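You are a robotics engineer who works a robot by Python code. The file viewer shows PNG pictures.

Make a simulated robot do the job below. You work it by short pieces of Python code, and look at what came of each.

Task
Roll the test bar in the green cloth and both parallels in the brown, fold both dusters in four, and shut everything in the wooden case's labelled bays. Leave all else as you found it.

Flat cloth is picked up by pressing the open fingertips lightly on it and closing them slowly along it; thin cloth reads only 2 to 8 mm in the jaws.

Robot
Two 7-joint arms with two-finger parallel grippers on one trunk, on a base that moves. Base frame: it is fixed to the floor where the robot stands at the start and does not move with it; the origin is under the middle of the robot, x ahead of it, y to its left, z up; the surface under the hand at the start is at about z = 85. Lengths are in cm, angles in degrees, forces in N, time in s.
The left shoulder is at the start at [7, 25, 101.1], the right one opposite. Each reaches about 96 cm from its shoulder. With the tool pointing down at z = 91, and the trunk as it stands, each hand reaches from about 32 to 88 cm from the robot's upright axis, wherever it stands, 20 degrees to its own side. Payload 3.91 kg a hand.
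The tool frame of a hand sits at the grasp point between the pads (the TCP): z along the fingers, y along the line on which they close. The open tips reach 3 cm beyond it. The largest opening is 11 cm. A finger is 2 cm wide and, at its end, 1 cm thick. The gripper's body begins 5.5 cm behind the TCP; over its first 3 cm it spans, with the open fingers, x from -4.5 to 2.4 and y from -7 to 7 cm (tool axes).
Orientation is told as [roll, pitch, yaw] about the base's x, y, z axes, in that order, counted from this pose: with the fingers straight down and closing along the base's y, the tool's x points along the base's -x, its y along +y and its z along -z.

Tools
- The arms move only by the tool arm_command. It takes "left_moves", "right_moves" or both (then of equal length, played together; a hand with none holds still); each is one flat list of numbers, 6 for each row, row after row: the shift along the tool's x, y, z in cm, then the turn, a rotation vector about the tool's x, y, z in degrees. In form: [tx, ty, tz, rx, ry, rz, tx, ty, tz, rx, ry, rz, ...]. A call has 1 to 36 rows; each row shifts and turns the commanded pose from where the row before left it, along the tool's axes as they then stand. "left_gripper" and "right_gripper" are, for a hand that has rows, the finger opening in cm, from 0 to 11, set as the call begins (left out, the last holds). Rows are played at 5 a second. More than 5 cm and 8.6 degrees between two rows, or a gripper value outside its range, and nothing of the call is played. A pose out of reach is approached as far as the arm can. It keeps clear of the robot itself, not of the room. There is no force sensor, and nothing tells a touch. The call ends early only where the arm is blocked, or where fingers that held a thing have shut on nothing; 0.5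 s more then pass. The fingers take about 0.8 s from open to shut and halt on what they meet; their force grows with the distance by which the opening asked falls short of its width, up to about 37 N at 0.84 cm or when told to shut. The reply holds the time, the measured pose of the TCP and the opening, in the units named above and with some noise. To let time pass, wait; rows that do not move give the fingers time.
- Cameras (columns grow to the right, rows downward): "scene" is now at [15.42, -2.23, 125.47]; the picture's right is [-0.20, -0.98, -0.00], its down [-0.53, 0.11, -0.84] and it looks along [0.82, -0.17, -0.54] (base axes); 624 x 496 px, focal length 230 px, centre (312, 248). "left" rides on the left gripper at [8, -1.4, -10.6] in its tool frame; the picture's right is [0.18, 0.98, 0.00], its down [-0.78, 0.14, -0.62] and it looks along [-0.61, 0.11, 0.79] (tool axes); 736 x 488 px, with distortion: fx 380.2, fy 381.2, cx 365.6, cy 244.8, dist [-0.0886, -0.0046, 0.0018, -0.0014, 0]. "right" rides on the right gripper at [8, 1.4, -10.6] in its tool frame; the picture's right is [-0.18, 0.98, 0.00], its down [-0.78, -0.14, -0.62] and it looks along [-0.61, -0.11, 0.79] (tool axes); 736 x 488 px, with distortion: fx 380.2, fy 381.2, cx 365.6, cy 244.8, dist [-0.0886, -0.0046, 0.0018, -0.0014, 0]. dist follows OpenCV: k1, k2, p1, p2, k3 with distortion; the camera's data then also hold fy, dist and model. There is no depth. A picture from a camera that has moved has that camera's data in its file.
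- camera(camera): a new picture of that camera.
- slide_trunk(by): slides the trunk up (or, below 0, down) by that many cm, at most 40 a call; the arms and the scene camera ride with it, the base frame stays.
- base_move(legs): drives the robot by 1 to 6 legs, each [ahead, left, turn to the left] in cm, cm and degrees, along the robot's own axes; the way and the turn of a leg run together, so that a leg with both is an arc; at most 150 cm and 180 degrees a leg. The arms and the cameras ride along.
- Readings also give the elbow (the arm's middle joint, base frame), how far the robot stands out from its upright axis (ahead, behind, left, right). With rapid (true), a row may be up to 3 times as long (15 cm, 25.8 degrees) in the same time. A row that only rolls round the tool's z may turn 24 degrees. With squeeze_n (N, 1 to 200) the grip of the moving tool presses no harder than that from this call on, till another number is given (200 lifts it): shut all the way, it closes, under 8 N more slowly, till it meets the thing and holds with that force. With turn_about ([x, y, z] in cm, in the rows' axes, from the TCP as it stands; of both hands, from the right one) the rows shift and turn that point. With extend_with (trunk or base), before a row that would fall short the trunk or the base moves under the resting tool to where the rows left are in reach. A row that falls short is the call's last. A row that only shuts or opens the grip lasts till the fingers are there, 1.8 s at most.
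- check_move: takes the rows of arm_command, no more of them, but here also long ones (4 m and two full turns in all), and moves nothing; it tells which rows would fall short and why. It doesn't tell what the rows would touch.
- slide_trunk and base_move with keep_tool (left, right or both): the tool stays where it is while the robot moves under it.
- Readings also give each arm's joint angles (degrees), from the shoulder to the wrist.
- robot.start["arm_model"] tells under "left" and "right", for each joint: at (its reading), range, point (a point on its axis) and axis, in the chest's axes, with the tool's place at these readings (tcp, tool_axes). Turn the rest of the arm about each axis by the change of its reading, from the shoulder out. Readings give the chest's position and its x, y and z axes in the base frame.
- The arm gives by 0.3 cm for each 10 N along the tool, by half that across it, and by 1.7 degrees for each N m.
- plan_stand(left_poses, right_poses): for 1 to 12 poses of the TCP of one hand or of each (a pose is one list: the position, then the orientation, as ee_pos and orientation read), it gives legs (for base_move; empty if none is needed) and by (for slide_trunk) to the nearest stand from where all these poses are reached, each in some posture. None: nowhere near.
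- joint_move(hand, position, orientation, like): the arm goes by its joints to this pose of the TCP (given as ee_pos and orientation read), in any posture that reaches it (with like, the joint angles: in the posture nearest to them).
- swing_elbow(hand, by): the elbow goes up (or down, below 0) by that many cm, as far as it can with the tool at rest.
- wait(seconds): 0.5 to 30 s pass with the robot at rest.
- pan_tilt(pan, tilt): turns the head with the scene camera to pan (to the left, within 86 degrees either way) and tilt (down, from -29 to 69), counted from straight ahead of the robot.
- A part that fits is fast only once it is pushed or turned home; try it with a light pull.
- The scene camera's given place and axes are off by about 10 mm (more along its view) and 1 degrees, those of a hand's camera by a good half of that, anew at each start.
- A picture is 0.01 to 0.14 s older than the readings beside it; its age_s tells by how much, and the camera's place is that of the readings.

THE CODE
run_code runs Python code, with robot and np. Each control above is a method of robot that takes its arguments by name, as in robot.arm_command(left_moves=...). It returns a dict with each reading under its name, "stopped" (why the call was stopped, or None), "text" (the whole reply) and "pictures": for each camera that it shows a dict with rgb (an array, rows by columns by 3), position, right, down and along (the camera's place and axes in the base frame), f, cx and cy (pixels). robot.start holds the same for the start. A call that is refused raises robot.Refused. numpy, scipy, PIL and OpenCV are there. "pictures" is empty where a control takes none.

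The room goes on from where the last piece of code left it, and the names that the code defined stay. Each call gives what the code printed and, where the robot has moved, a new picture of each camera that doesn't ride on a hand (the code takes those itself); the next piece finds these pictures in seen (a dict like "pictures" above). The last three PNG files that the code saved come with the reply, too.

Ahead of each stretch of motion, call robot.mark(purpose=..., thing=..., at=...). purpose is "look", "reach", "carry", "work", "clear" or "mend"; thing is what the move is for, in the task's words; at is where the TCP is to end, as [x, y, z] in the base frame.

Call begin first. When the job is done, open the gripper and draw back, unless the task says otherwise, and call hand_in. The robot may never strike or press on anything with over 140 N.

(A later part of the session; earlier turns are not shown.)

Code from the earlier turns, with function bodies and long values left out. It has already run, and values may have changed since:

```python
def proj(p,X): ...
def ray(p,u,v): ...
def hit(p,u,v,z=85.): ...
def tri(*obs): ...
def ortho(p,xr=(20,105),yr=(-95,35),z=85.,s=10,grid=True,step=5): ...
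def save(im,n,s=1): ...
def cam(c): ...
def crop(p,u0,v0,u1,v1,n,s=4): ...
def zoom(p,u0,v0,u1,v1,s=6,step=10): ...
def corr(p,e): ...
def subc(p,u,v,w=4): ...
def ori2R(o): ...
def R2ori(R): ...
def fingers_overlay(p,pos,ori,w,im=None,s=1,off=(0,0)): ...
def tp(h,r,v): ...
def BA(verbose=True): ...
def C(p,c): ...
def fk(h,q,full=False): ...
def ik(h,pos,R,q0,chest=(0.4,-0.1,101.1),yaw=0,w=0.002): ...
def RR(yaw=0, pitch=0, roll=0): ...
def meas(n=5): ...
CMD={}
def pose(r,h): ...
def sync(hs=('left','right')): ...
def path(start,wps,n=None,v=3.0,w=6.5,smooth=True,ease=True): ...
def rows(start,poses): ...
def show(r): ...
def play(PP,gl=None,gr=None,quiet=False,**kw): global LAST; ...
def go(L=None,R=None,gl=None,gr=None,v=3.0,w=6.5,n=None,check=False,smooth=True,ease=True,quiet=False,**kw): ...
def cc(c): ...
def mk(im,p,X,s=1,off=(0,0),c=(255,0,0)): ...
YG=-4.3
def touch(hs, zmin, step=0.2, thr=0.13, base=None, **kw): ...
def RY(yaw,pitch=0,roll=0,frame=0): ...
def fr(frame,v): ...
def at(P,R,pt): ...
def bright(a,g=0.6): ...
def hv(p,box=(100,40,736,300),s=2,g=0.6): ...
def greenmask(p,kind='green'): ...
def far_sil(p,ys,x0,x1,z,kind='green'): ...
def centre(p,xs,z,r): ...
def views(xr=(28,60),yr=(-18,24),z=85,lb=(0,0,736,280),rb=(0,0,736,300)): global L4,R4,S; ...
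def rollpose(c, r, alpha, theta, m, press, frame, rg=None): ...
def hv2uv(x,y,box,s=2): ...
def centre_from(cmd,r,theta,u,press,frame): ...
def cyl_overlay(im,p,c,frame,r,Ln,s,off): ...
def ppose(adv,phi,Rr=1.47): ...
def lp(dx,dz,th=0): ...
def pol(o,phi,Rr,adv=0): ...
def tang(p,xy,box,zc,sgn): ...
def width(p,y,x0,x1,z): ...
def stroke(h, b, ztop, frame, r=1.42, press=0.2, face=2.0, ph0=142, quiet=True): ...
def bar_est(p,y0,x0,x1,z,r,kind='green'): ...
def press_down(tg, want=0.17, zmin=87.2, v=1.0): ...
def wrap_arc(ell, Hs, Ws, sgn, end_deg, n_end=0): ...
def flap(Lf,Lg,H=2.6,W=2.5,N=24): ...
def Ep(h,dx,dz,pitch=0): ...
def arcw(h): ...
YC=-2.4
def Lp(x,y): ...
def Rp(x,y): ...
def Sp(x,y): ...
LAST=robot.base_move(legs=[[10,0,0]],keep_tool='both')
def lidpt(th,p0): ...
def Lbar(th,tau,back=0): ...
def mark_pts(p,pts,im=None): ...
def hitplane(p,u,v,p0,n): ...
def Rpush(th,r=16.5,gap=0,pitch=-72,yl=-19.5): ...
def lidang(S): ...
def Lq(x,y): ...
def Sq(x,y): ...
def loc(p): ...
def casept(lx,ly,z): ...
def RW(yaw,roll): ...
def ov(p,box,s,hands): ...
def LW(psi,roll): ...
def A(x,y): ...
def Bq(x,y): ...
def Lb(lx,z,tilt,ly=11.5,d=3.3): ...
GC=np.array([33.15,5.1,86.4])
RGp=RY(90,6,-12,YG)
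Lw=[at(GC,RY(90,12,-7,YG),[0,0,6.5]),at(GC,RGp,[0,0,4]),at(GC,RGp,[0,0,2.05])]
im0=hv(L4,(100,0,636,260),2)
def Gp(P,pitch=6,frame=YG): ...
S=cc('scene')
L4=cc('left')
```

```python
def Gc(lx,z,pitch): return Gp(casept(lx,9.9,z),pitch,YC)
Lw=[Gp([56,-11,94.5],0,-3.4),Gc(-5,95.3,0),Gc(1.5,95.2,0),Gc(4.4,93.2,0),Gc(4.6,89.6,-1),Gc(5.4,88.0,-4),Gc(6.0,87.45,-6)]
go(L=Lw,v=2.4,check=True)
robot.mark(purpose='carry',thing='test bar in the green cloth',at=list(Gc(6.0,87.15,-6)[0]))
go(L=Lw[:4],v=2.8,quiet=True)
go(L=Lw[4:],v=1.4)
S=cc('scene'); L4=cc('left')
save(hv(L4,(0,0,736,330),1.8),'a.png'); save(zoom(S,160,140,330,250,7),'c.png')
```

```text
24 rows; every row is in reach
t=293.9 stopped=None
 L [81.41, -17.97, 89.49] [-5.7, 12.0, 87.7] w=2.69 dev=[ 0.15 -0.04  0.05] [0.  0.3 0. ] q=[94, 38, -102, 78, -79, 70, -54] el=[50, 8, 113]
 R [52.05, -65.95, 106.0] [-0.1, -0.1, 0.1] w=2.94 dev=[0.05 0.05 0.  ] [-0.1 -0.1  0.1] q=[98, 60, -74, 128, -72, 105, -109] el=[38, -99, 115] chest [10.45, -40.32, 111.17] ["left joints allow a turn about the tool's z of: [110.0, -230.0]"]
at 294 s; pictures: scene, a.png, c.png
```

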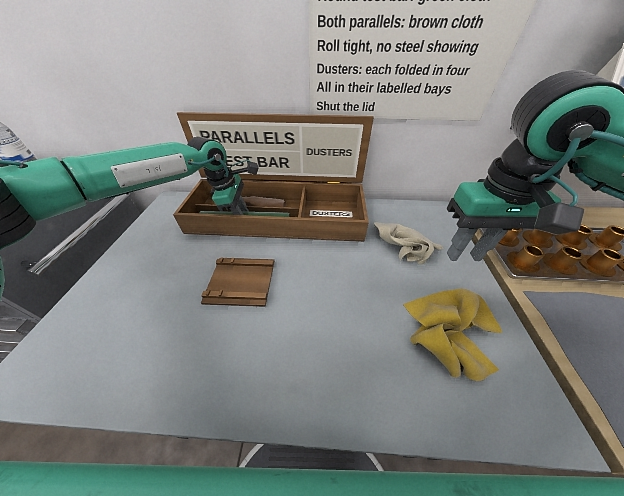

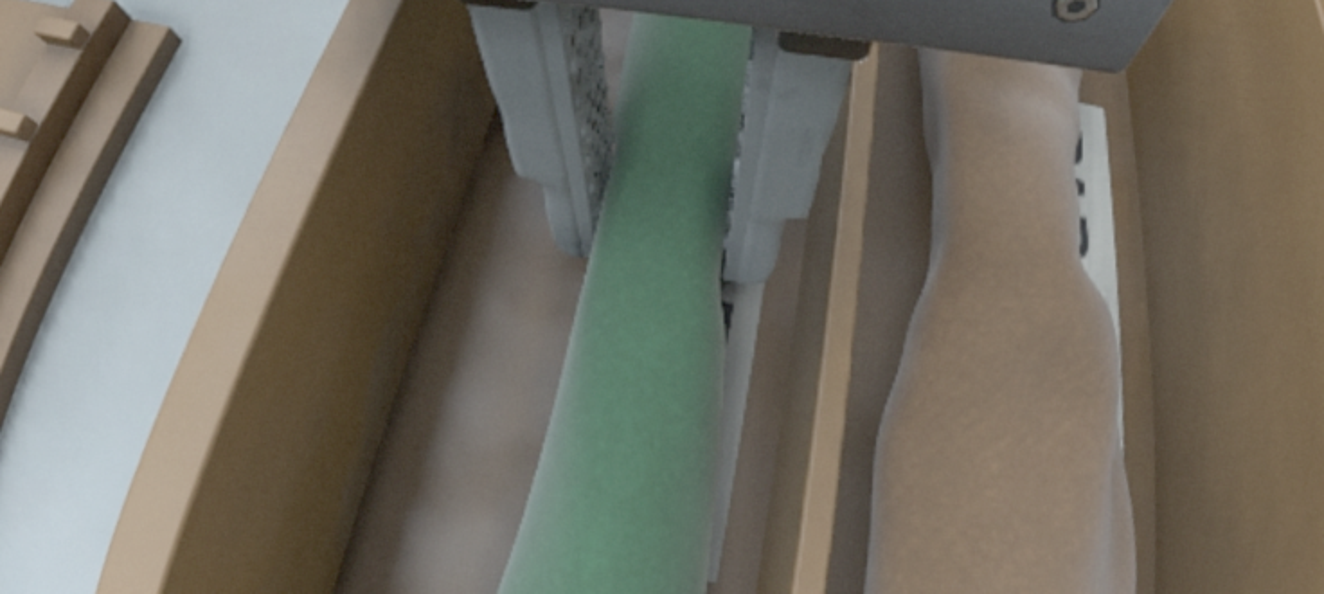

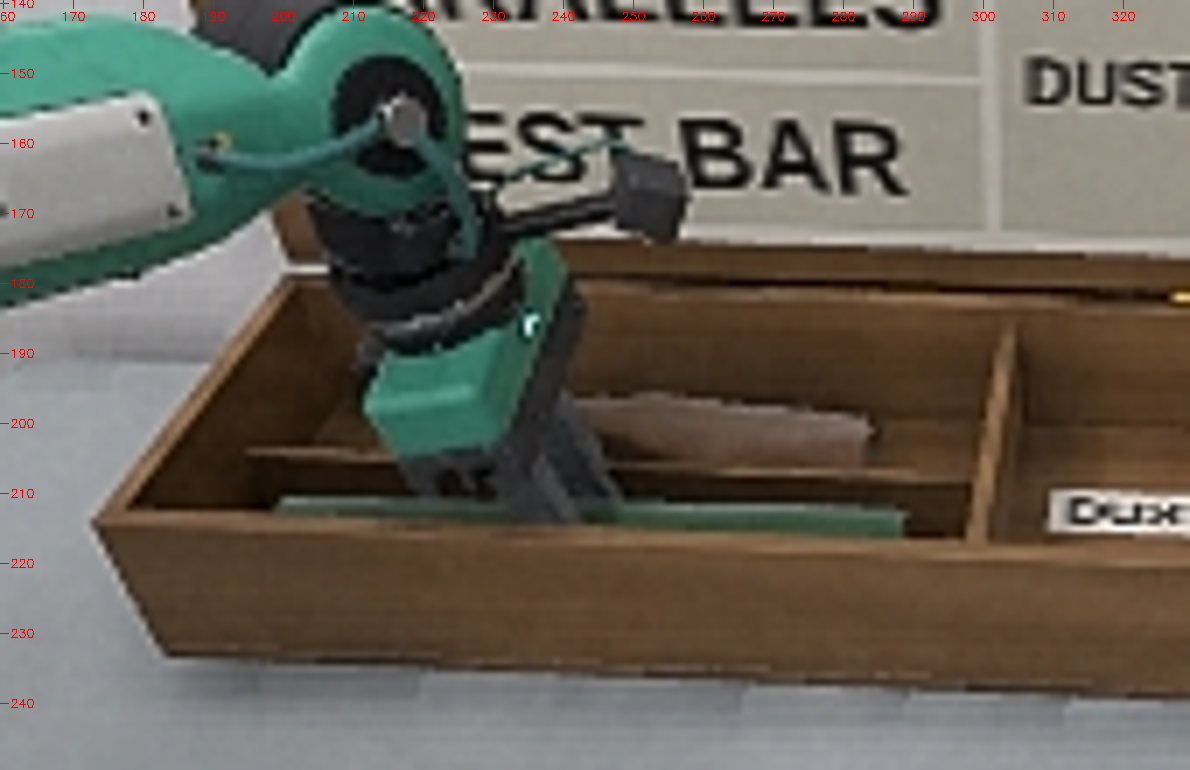

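```python
go(L=[Gc(6.0,87.1,-6)],n=2)
if LAST['left_ee_pos'][2]-CMD['left'][0][2]<0.1: go(L=[Gc(6.0,86.9,-6)],n=1)
robot.mark(purpose='clear',thing='test bar in the green cloth',at=[79,-27,103])
go(L=[],gl=4.1,n=2,quiet=True)
pl=CMD['left'][0].copy()
go(L=[(pl+[-0.2,0.5,3.5],None),(pl+[-0.5,-1.5,9],RY(90,-4,-6,YC)),([79.5,-28,103],RY(90,-3,0,YC))],v=2.2)
S=cc('scene'); L4=cc('left')
save(hv(L4,(0,0,736,330),1.8),'a.png'); save(ortho(L4,(72,98),(-38,2),z=87.3,s=30,step=2),'b.png'); save(zoom(S,160,140,330,250,7),'c.png')
```

```text
t=294.9 stopped=None
 L [81.44, -18.0, 89.23] [-5.8, 12.0, 87.7] w=2.69 dev=[ 0.18 -0.07  0.14] [0.  0.2 0.1] q=[94, 38, -102, 78, -79, 70, -54] el=[50, 8, 113]
 R [52.05, -65.95, 106.0] [-0.1, -0.1, 0.1] w=2.94 dev=[0.05 0.05 0.  ] [-0.1 -0.1  0.1] q=[98, 60, -74, 128, -72, 105, -109] el=[38, -99, 115] chest [10.45, -40.32, 111.17] ["left joints allow a turn about the tool's z of: [110.0, -230.0]"]
t=299.0 stopped=None
 L [79.65, -28.03, 103.04] [-3.1, -0.1, 87.6] w=4.09 dev=[ 0.15 -0.03  0.04] [ 0.1 -0.1 -0. ] q=[107, 24, -102, 75, -76, 88, -43] el=[53, -1, 122]
 R [51.98, -66.02, 106.02] [-0.1, -0.1, 0.1] w=2.94 dev=[-0.02 -0.02  0.02] [-0.1 -0.1  0.1] q=[98, 60, -74, 128, -72, 105, -109] el=[38, -99, 115] chest [10.39, -40.37, 111.11] ["left joints allow a turn about the tool's z of: [130.0, -220.0]"]
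at 299 s; pictures: scene, a.png, b.png, c.png
```

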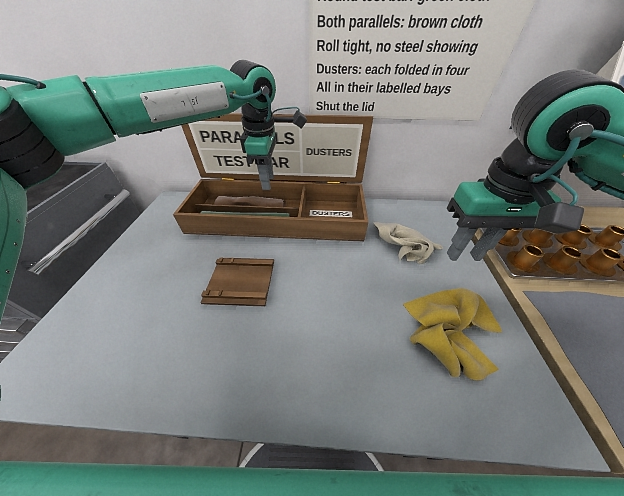

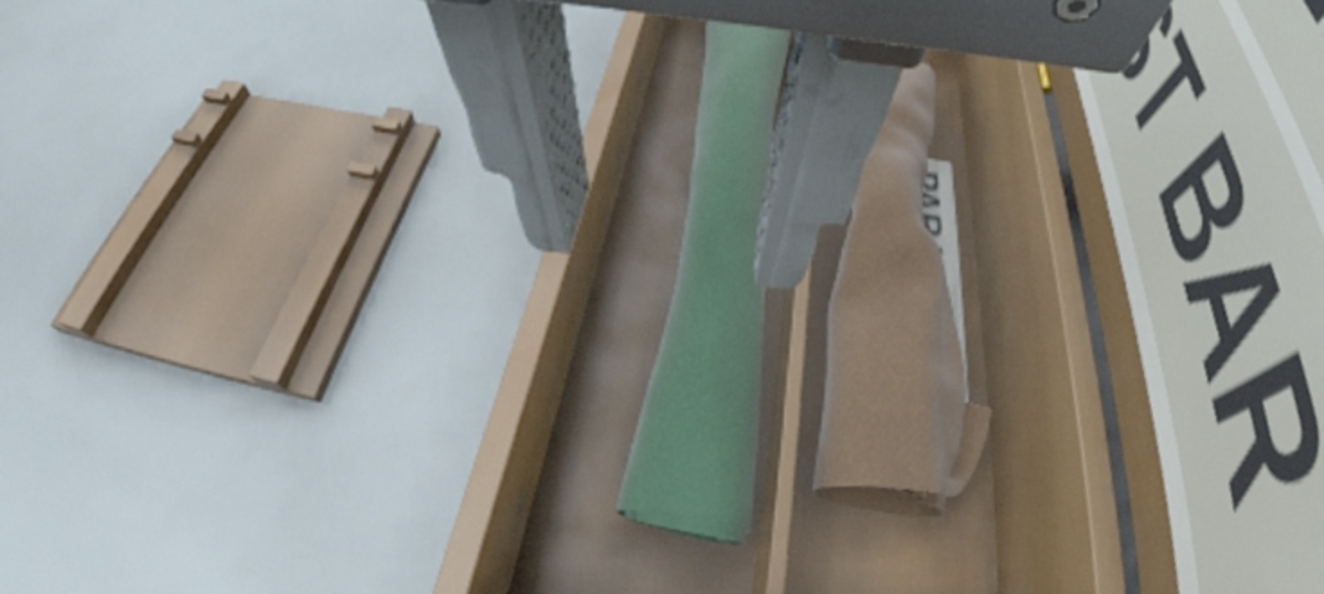

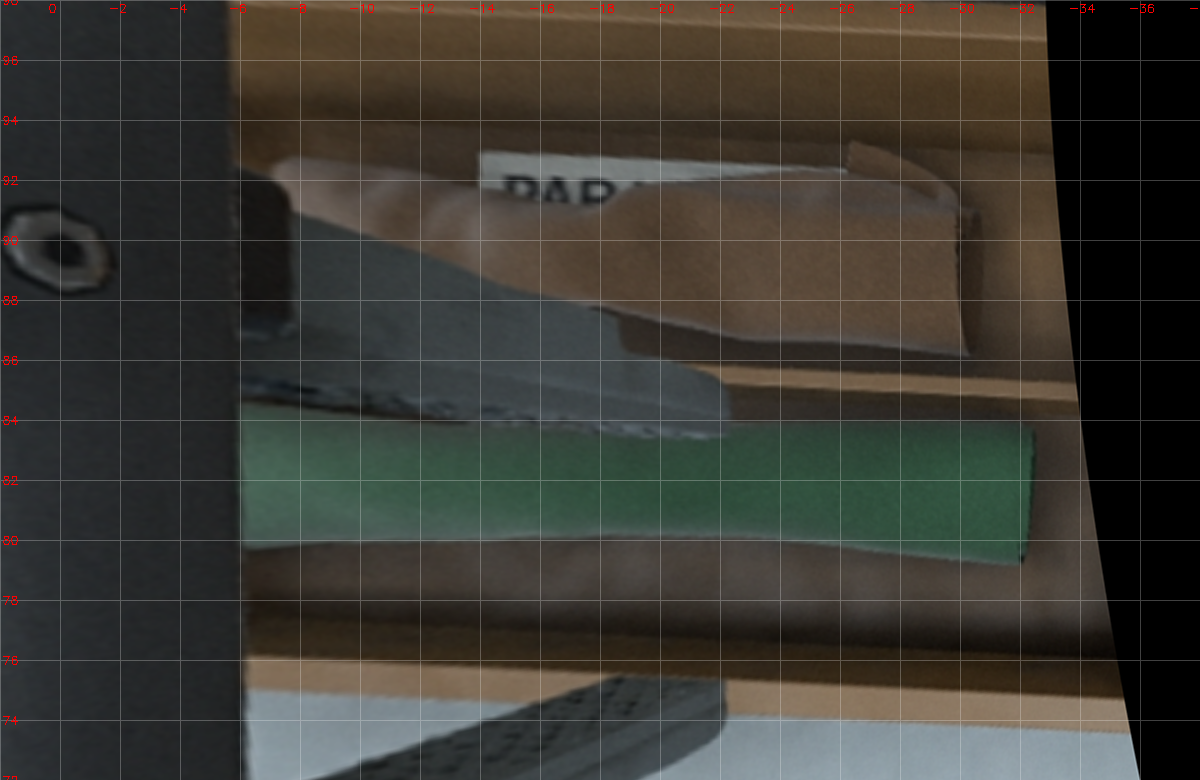

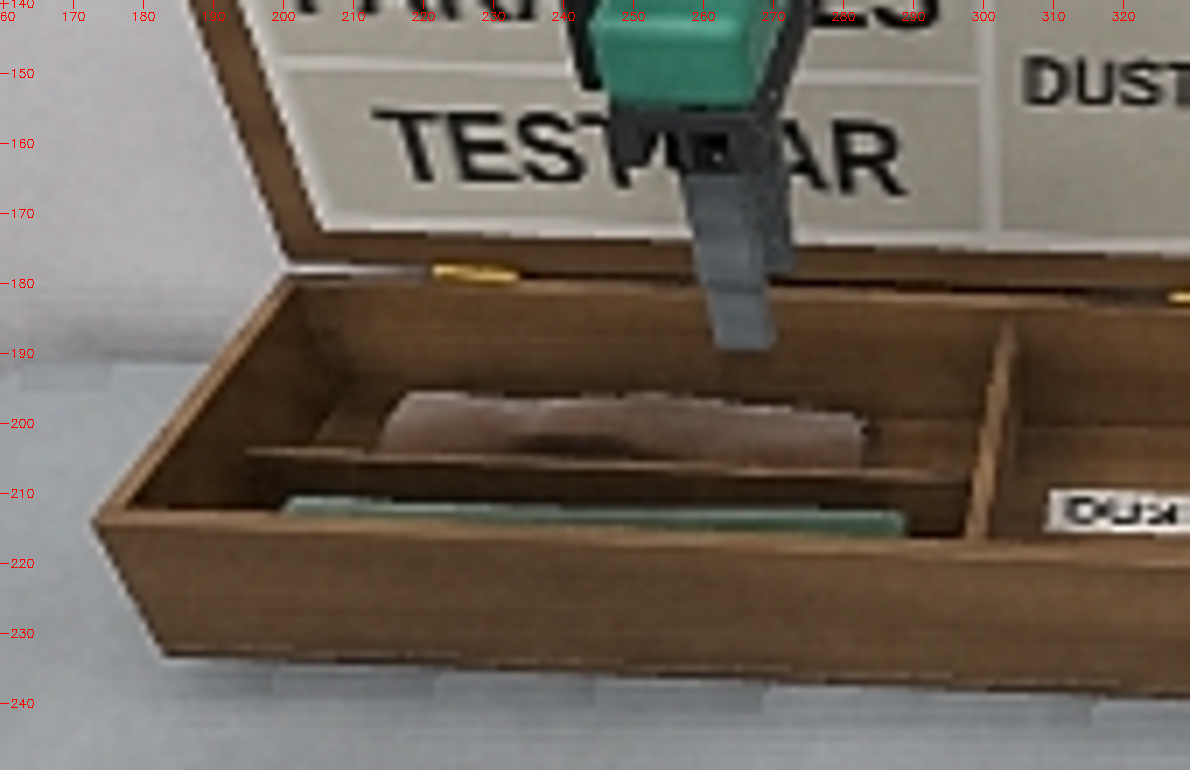

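```python
R4=cc('right'); S=cc('scene')
save(hv(R4,(100,0,500,260),3.2,g=0.8),'a.png')
save(np.hstack([ortho(S,(32,62),(-86,-56),z=85.3,s=26,step=2),bright(ortho(R4,(32,62),(-86,-56),z=85.6,s=26,step=2),0.8)]),'b.png')
save(zoom(S,365,210,515,390,7),'c.png')
```

```text
at 299 s; pictures: a.png, b.png, c.png
```

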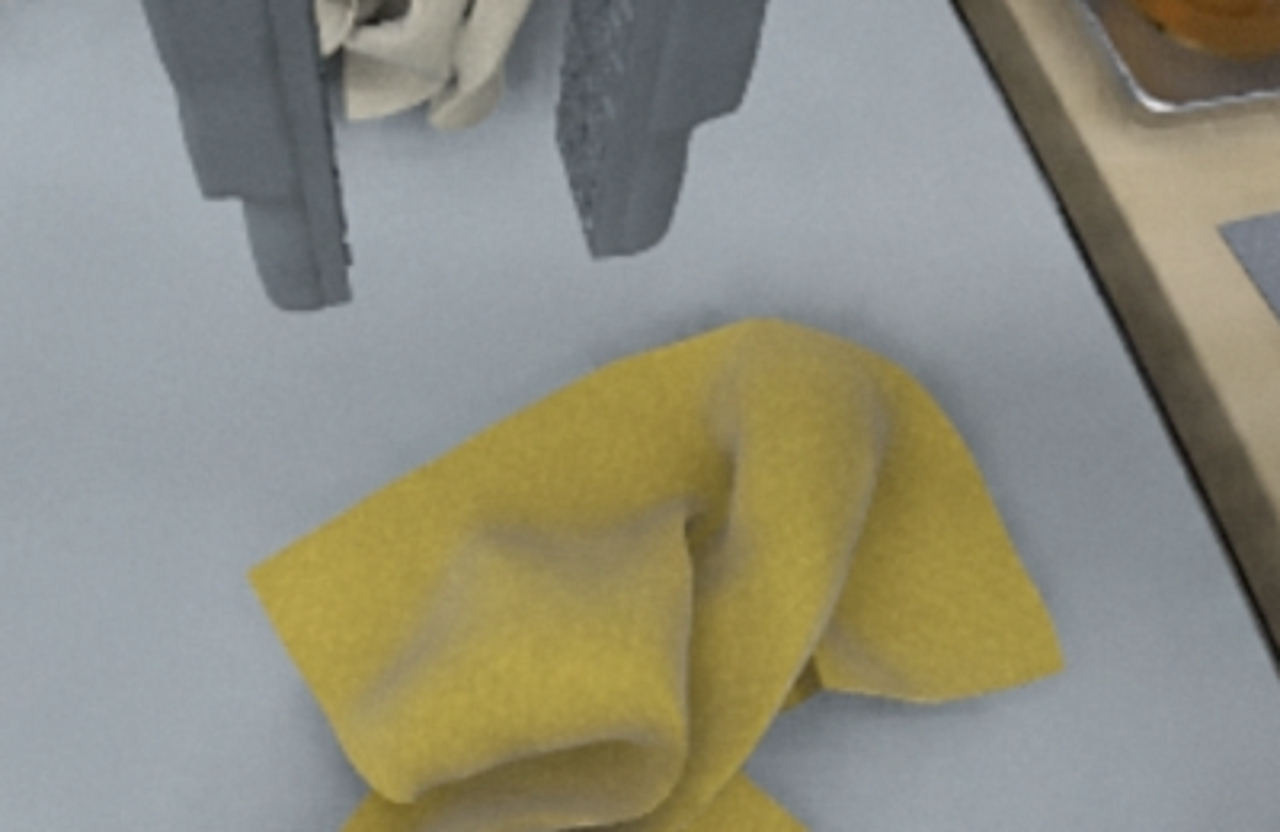

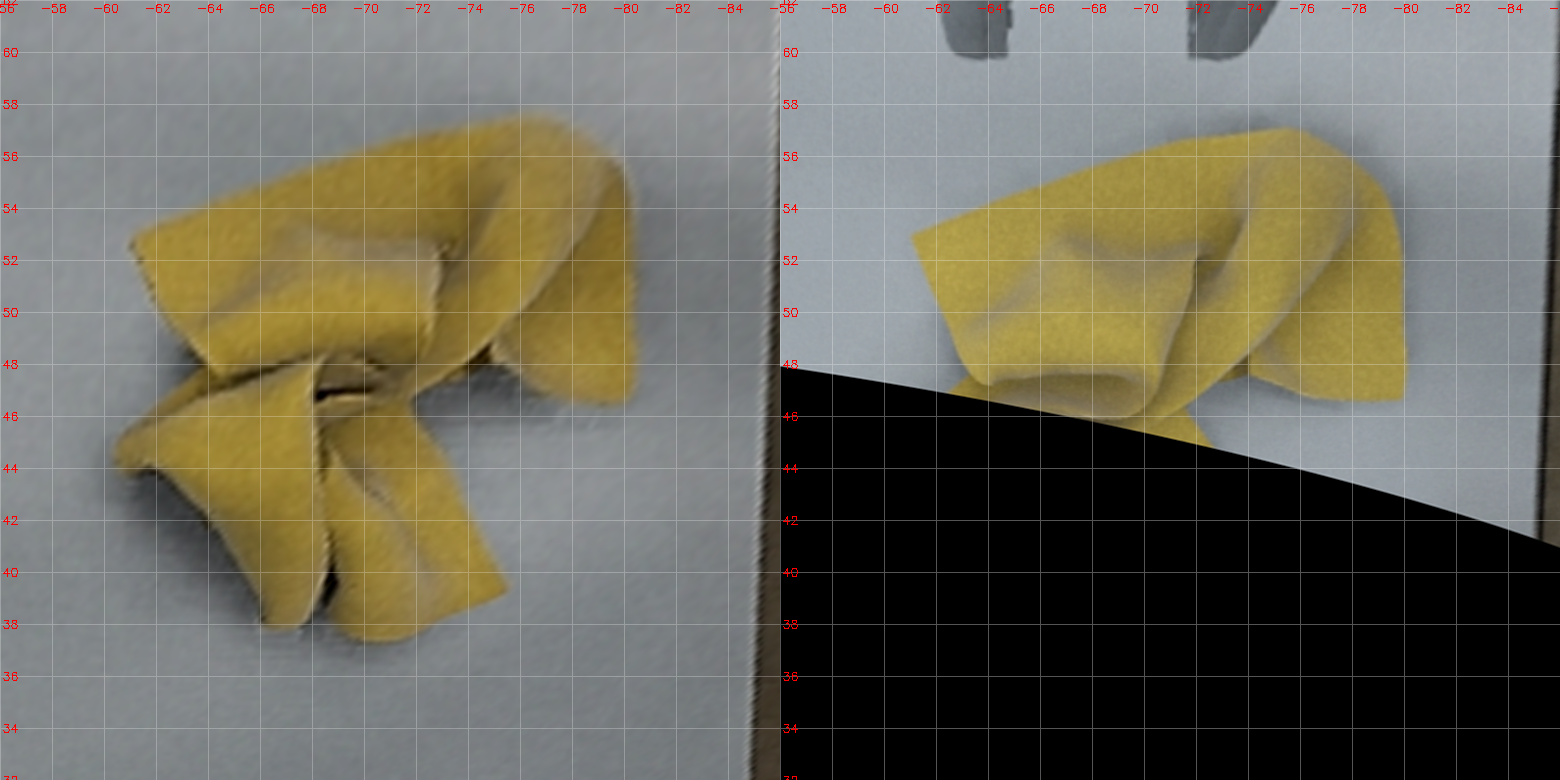

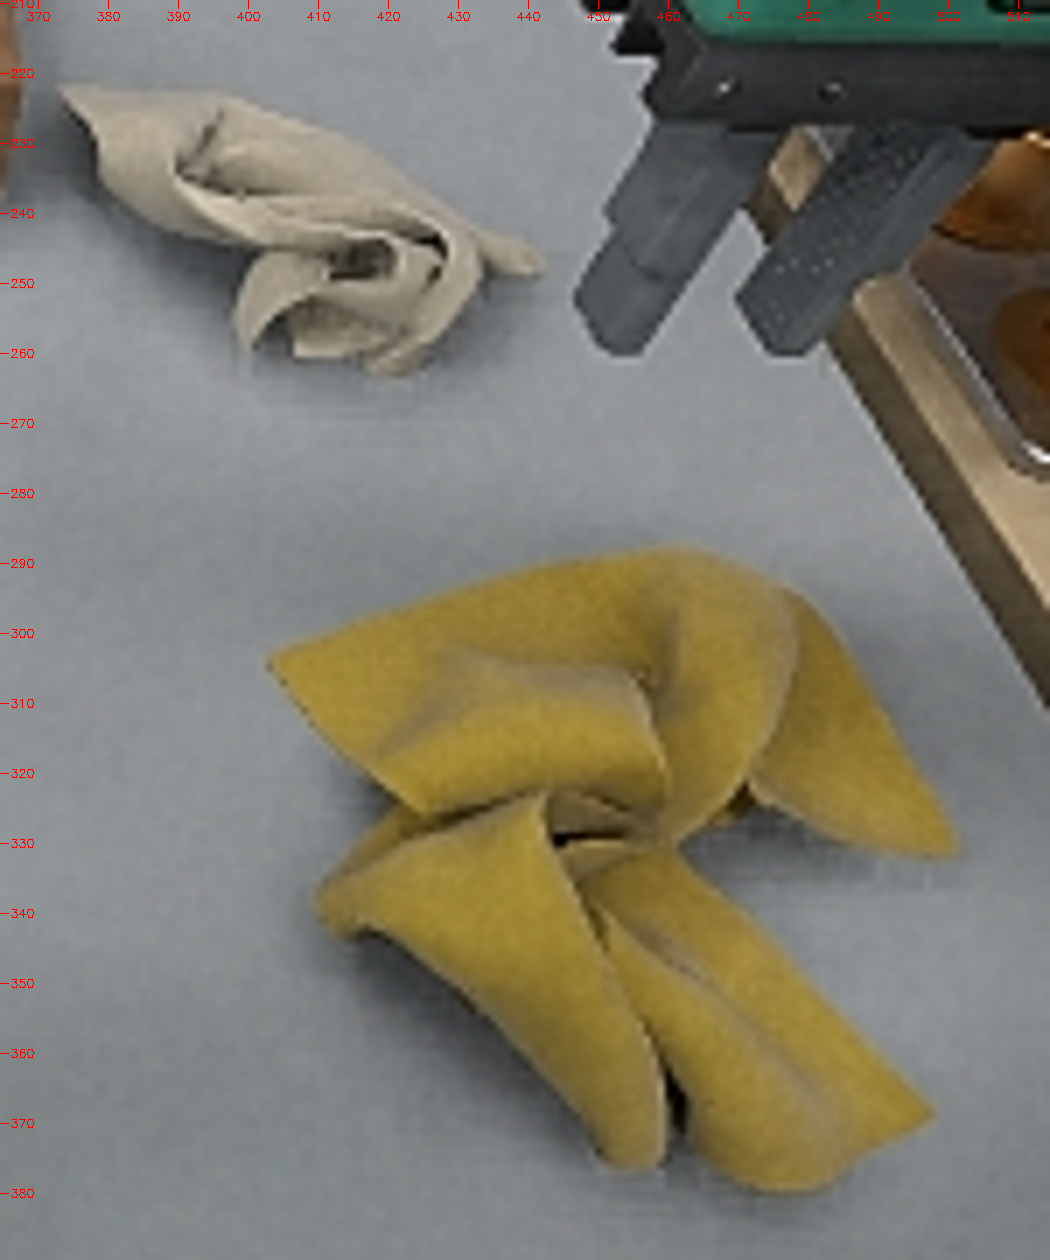

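```python
robot.mark(purpose='reach',thing='yellow duster',at=[48.5,-79.6,92.5])
Rw=[([50,-73,101],RR(-45)),([48.5,-79.6,92.5],RR(-87))]
Lw=[([70,-36,103],RR(60)),([58,-49,99],RR(18.5))]
go(L=Lw,R=Rw,v=3.2,w=7,check=True)
go(L=Lw,R=Rw,gl=2.4,gr=2.4,v=3.2,w=7)
R4=cc('right'); S=cc('scene'); L4=cc('left')
save(np.vstack([hv(R4,(100,0,636,260),2,g=0.8),hv(L4,(0,0,536,260),2,g=0.8)]),'a.png')
save(np.hstack([bright(ortho(L4,(44,62),(-72,-54),z=85.0,s=35,step=2),0.8),bright(ortho(R4,(40,58),(-86,-68),z=85.3,s=35,step=2),0.8)]),'b.png')
```

```text
15 rows; every row is in reach
t=303.1 stopped=None
 L [58.2, -49.08, 99.06] [0.1, 0.1, 18.6] w=2.41 dev=[ 0.2  -0.08  0.06] [0.1 0.1 0.1] q=[105, 8, -95, 98, -76, 85, -72] el=[56, -12, 121]
 R [48.53, -79.54, 92.55] [-0.3, -0.2, -86.8] w=2.35 dev=[0.03 0.06 0.05] [-0.2  0.3  0.2] q=[83, 86, -82, 133, -90, 92, -46] el=[22, -105, 111] chest [10.29, -40.5, 111.09] ["left joints allow a turn about the tool's z of: [100.0, -280.0]", "right joints allow a turn about the tool's z of: [210.0, -120.0]"]
at 303 s; pictures: scene, a.png, b.png
```

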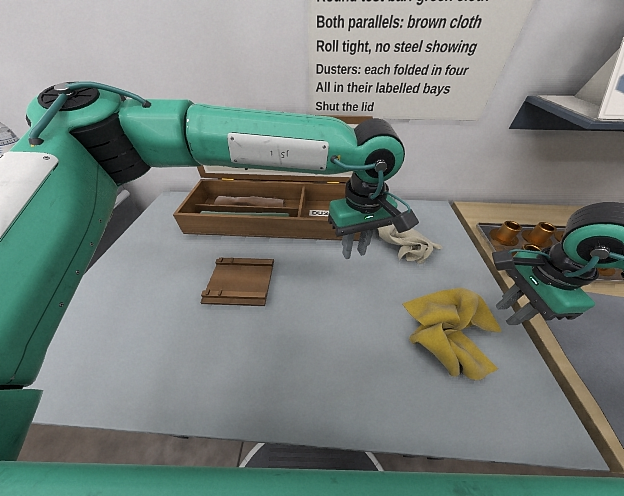

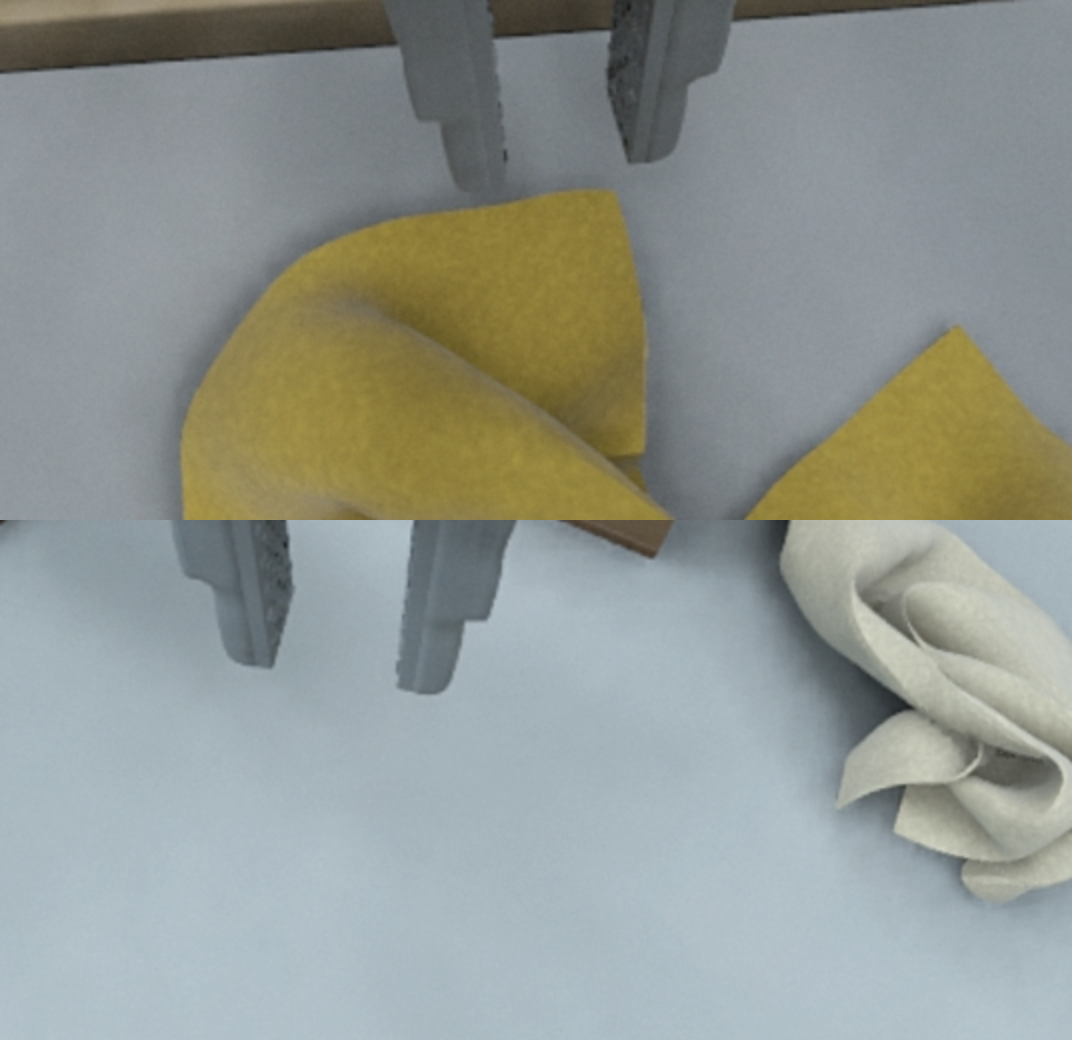

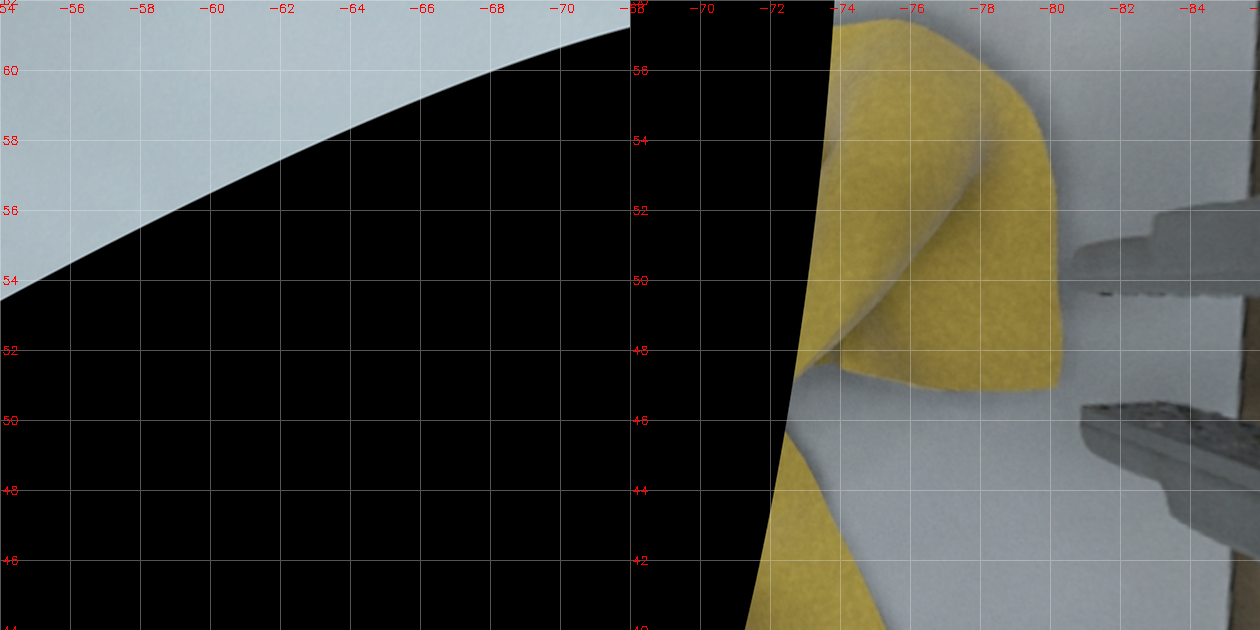

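```python
def K(h): return 'L' if h=='left' else 'R'
def pinch(tg,sq=12,shift=None,want=0.17,v=1.5):
    go(**{K(h):[(np.array(p)+[0,0,0.9],R)] for h,(p,R) in tg.items()},v=v,quiet=True)
    ex=press_down({h:(np.array(p,float),R) for h,(p,R) in tg.items()},want=want,zmin=min(p[2] for p,_ in tg.values())-0.75)
    g={('gl' if h=='left' else 'gr'):0 for h in tg}
    go(**{K(h):[(CMD[h][0]+[0,0,max(0,ex[h])]+(shift[h] if shift else 0),None)] for h in tg},n=5,squeeze_n=7,quiet=True,**g)
    r=go(**{K(h):[] for h in tg},n=1,squeeze_n=sq,quiet=True,**g)
    print({h:(r[h+'_width'],r[h+'_ee_pos']) for h in tg})
robot.mark(purpose='reach',thing='yellow duster',at=[48.85,-79.75,88.1])
pinch({'right':([48.85,-79.75,88.1],RR(-89))})
R4=cc('right'); save(hv(R4,(100,0,636,260),2,g=0.8),'a.png')
```

```text
{'right': (np.float64(0.19), 88.3)}
{'right': (0.0, [48.85, -79.72, 88.3])}
at 308 s; pictures: scene, a.png
```

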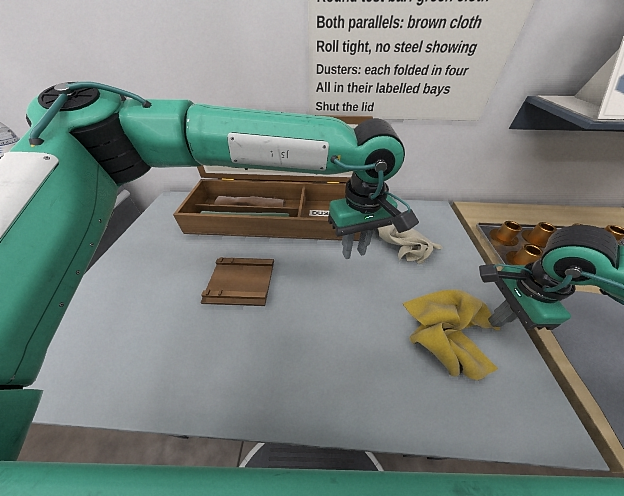

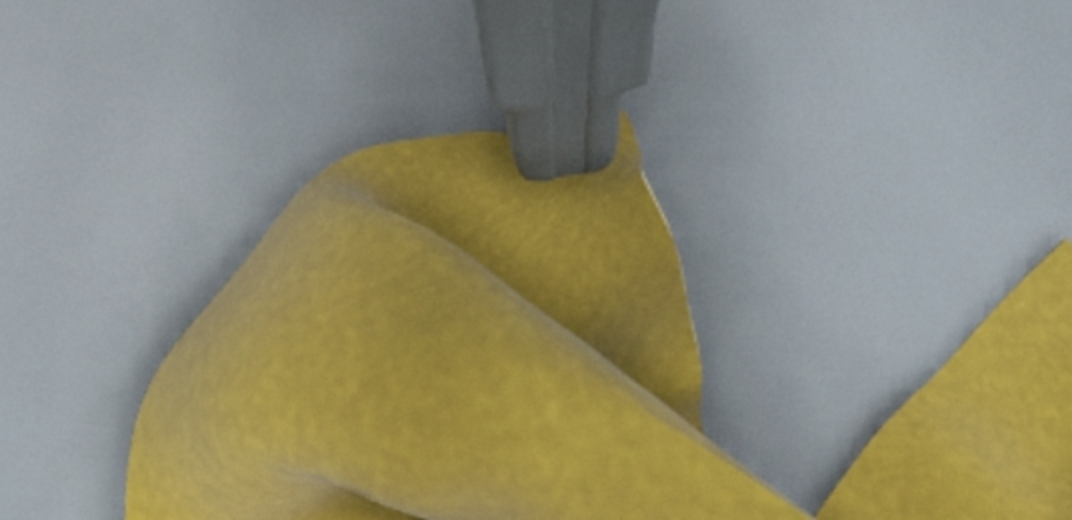

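```python
robot.mark(purpose='mend',thing='yellow duster',at=[50.4,-79.6,88.1])
go(R=[([48.85,-79.75,89.0],None)],n=1,quiet=True)
go(R=[([50.4,-79.6,89.1],RR(-89))],gr=4.4,n=2,quiet=True)
R4=cc('right'); im0=bright(ortho(R4,(42,58),(-84,-72),z=85.3,s=40,step=2),0.8); save(im0,'b.png')
```

```text
at 309 s; pictures: scene, b.png
```

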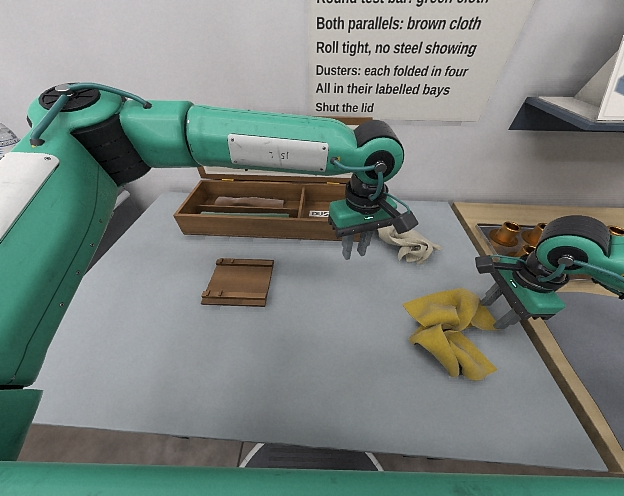

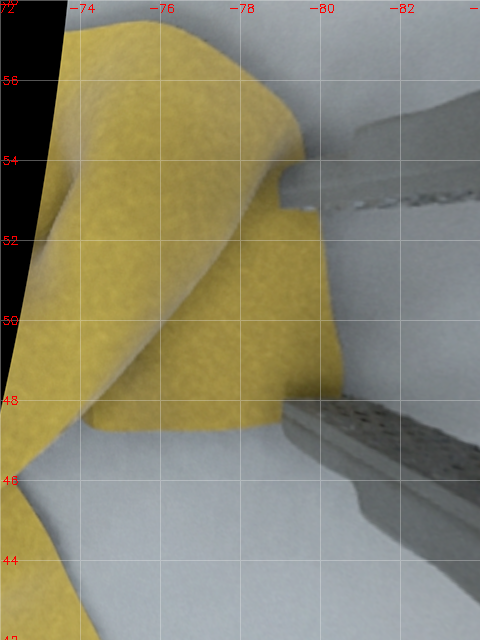

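```python
ex=press_down({'right':(np.array([50.5,-79.35,88.08]),RR(-89))},want=0.2,zmin=87.6)
go(R=[(CMD['right'][0]+[0,0,max(0,ex['right'])],None)],gr=0,n=5,squeeze_n=7.5)
R4=cc('right'); save(hv(R4,(100,0,636,260),2,g=0.8),'a.png')
```

```text
{'right': (np.float64(0.26), 88.29)}
t=313.6 stopped=None
 L [58.18, -49.07, 99.07] [0.1, 0.1, 18.6] w=2.41 dev=[ 0.18 -0.07  0.07] [0.1 0.1 0.1] q=[104, 8, -95, 98, -76, 85, -72] el=[56, -12, 121]
 R [50.55, -79.34, 88.3] [-0.1, 0.0, -88.9] w=0.28 dev=[0.05 0.01 0.16] [-0.   0.1  0.1] q=[80, 83, -87, 130, -95, 86, -44] el=[24, -105, 110] chest [10.26, -40.48, 111.36] ["right joints allow a turn about the tool's z of: [210.0, -120.0]"]
at 314 s; pictures: scene, a.png
```

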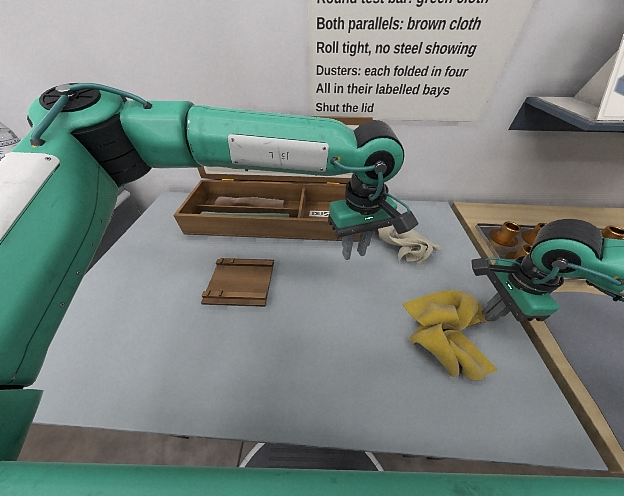

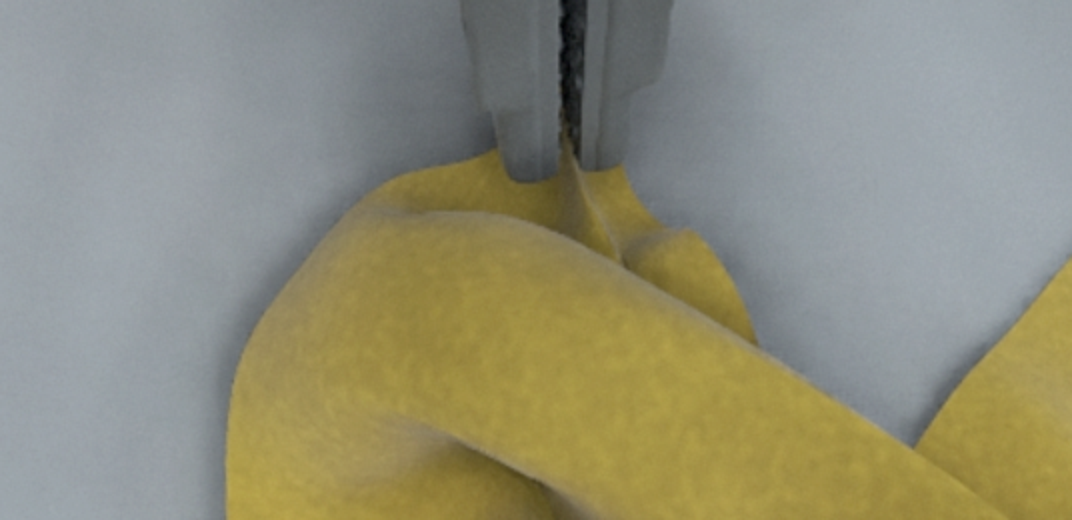

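```python
robot.mark(purpose='work',thing='yellow duster',at=[58.5,-82,91])
go(R=[],gr=0,n=1,squeeze_n=12,quiet=True)
Rw=[([51,-80.3,89.8],RR(-80)),([54.5,-82,91],RR(-38)),([58.8,-82,91],RR(12))]
Lw=[([57.5,-51,98],None),([55.5,-57,96],None),([53.2,-63.6,92],RR(18.5))]
go(L=Lw,R=Rw,v=2.5,w=7,check=True)
go(L=Lw,R=Rw,gl=4.4,v=2.5,w=7)
R4=cc('right'); S=cc('scene'); L4=cc('left')
save(np.vstack([hv(L4,(0,0,536,260),2,g=0.8),hv(R4,(200,0,736,260),2,g=0.8)]),'a.png')
save(np.hstack([bright(ortho(L4,(44,62),(-74,-56),z=85.0,s=35,step=2),0.8),ortho(S,(35,62),(-86,-56),z=85.0,s=35*18/27,step=2)[:630]]),'b.png')
```

```text
18 rows; every row is in reach
t=318.0 stopped=None
 L [53.47, -63.7, 92.05] [0.2, 0.1, 18.6] w=4.4 dev=[ 0.27 -0.1   0.05] [0.2 0.2 0.1] q=[99, -14, -98, 83, -80, 81, -66] el=[55, -27, 117]
 R [58.79, -81.94, 90.93] [0.1, 0.1, 12.0] w=0.28 dev=[-0.01  0.06 -0.07] [ 0.1  0.1 -0. ] q=[84, 76, -85, 115, -92, 90, -153] el=[29, -104, 110] chest [10.31, -40.57, 111.22] ["left joints allow a turn about the tool's z of: [100.0, -240.0]", "right joints allow a turn about the tool's z of: [320.0, -20.0]"]
at 318 s; pictures: scene, a.png, b.png
```

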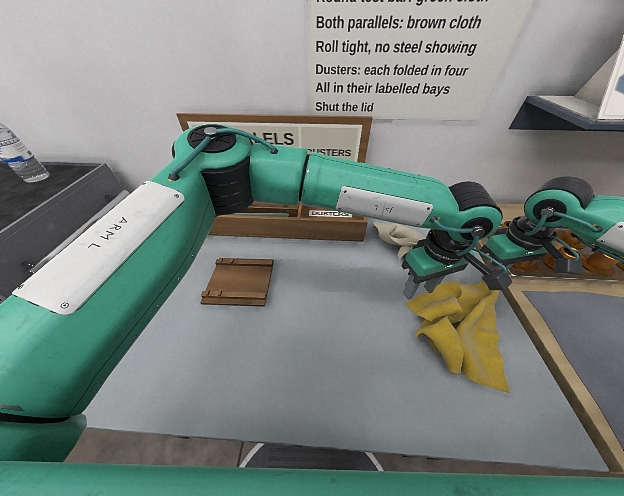

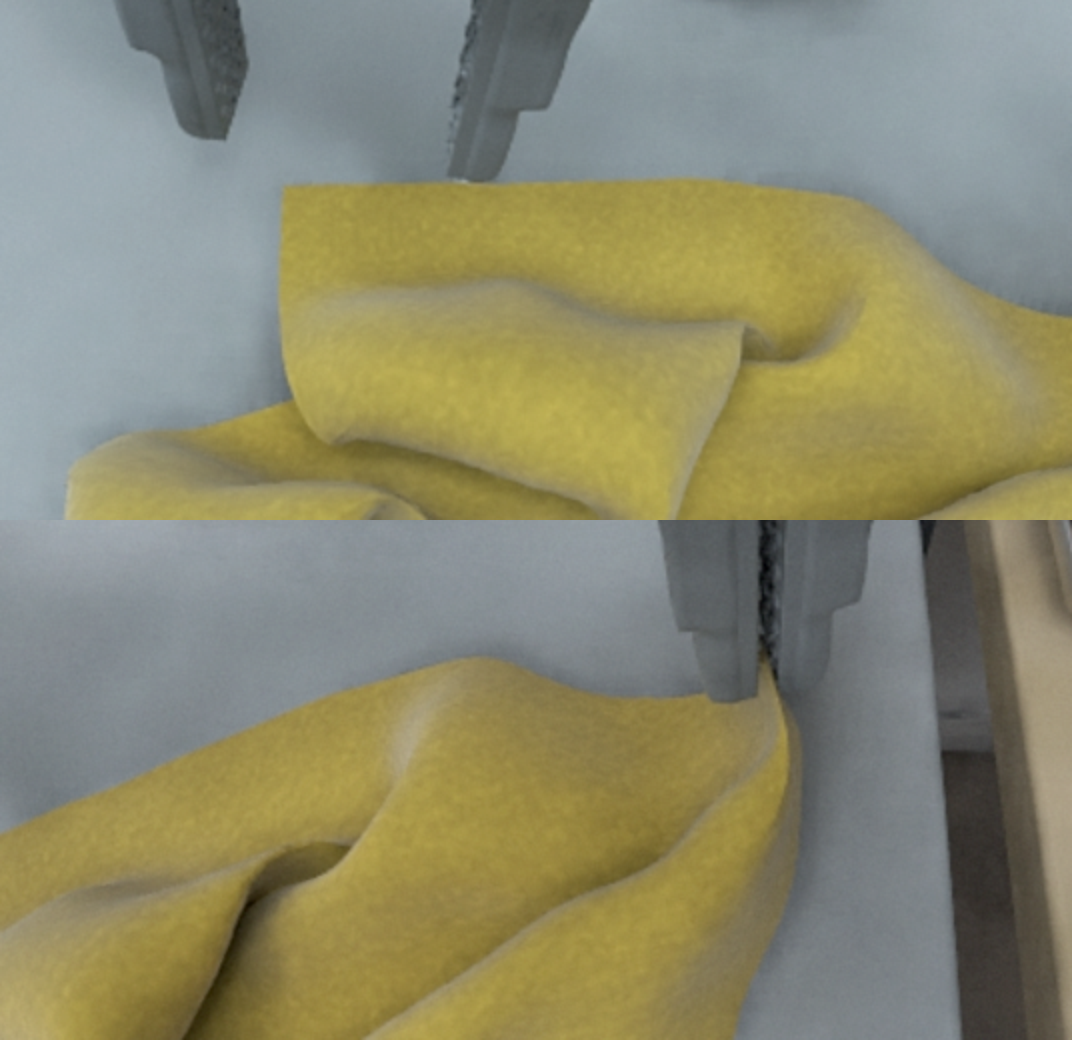

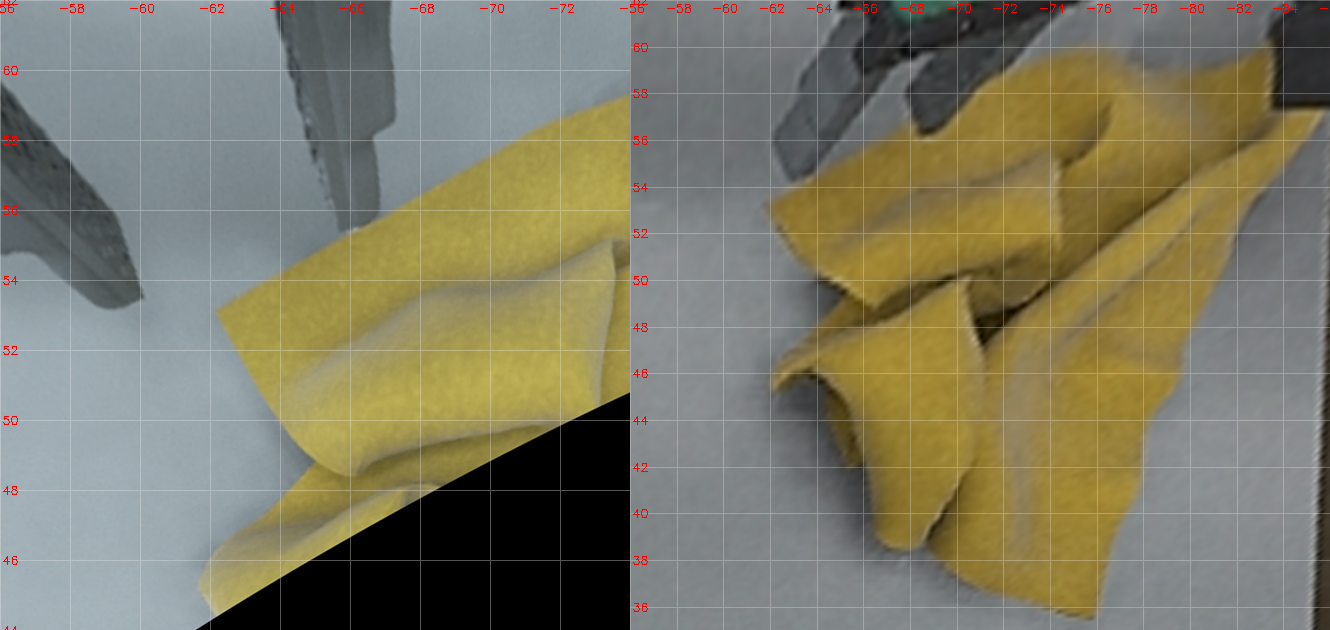

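```python
def pinch(tg,sq=12,want=0.2,v=1.5,pre=0.9):
    if pre: go(**{K(h):[(np.array(p)+[0,0,pre],R)] for h,(p,R) in tg.items()},v=v,quiet=True)
    ex=press_down({h:(np.array(p,float),R) for h,(p,R) in tg.items()},want=want,zmin=min(p[2] for p,_ in tg.values())-0.75)
    g={('gl' if h=='left' else 'gr'):0 for h in tg}
    r=go(**{K(h):[(CMD[h][0]+[0,0,max(0,ex[h])],None)] for h in tg},n=5,squeeze_n=7.5,quiet=True,**g)
    if sq: r=go(**{K(h):[] for h in tg},n=1,squeeze_n=sq,quiet=True,**g)
    print({h:(r[h+'_width'],r[h+'_ee_pos']) for h in tg})
robot.mark(purpose='reach',thing='yellow duster',at=[54.0,-65.2,87.8])
pinch({'left':([53.75,-65.15,87.7],RR(30))})
L4=cc('left'); save(hv(L4,(100,0,636,260),2,g=0.8),'a.png'); show(LAST)
```

```text
{'left': (np.float64(0.15), 87.93)}
{'left': (0.28, [54.0, -65.24, 87.91])}
t=324.2 stopped=None
 L [54.0, -65.24, 87.91] [0.1, 0.1, 30.1] w=0.28 dev=[ 0.25 -0.09  0.21] [0.  0.1 0.1] q=[96, -17, -102, 79, -82, 78, -55] el=[55, -29, 114]
 R [58.77, -81.95, 90.93] [0.1, 0.1, 11.9] w=0.28 dev=[-0.03  0.05 -0.07] [ 0.1  0.1 -0.1] q=[84, 76, -85, 115, -92, 90, -153] el=[29, -104, 110] chest [10.29, -40.57, 111.22] ["left joints allow a turn about the tool's z of: [110.0, -230.0]"]
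at 324 s; pictures: scene, a.png
```

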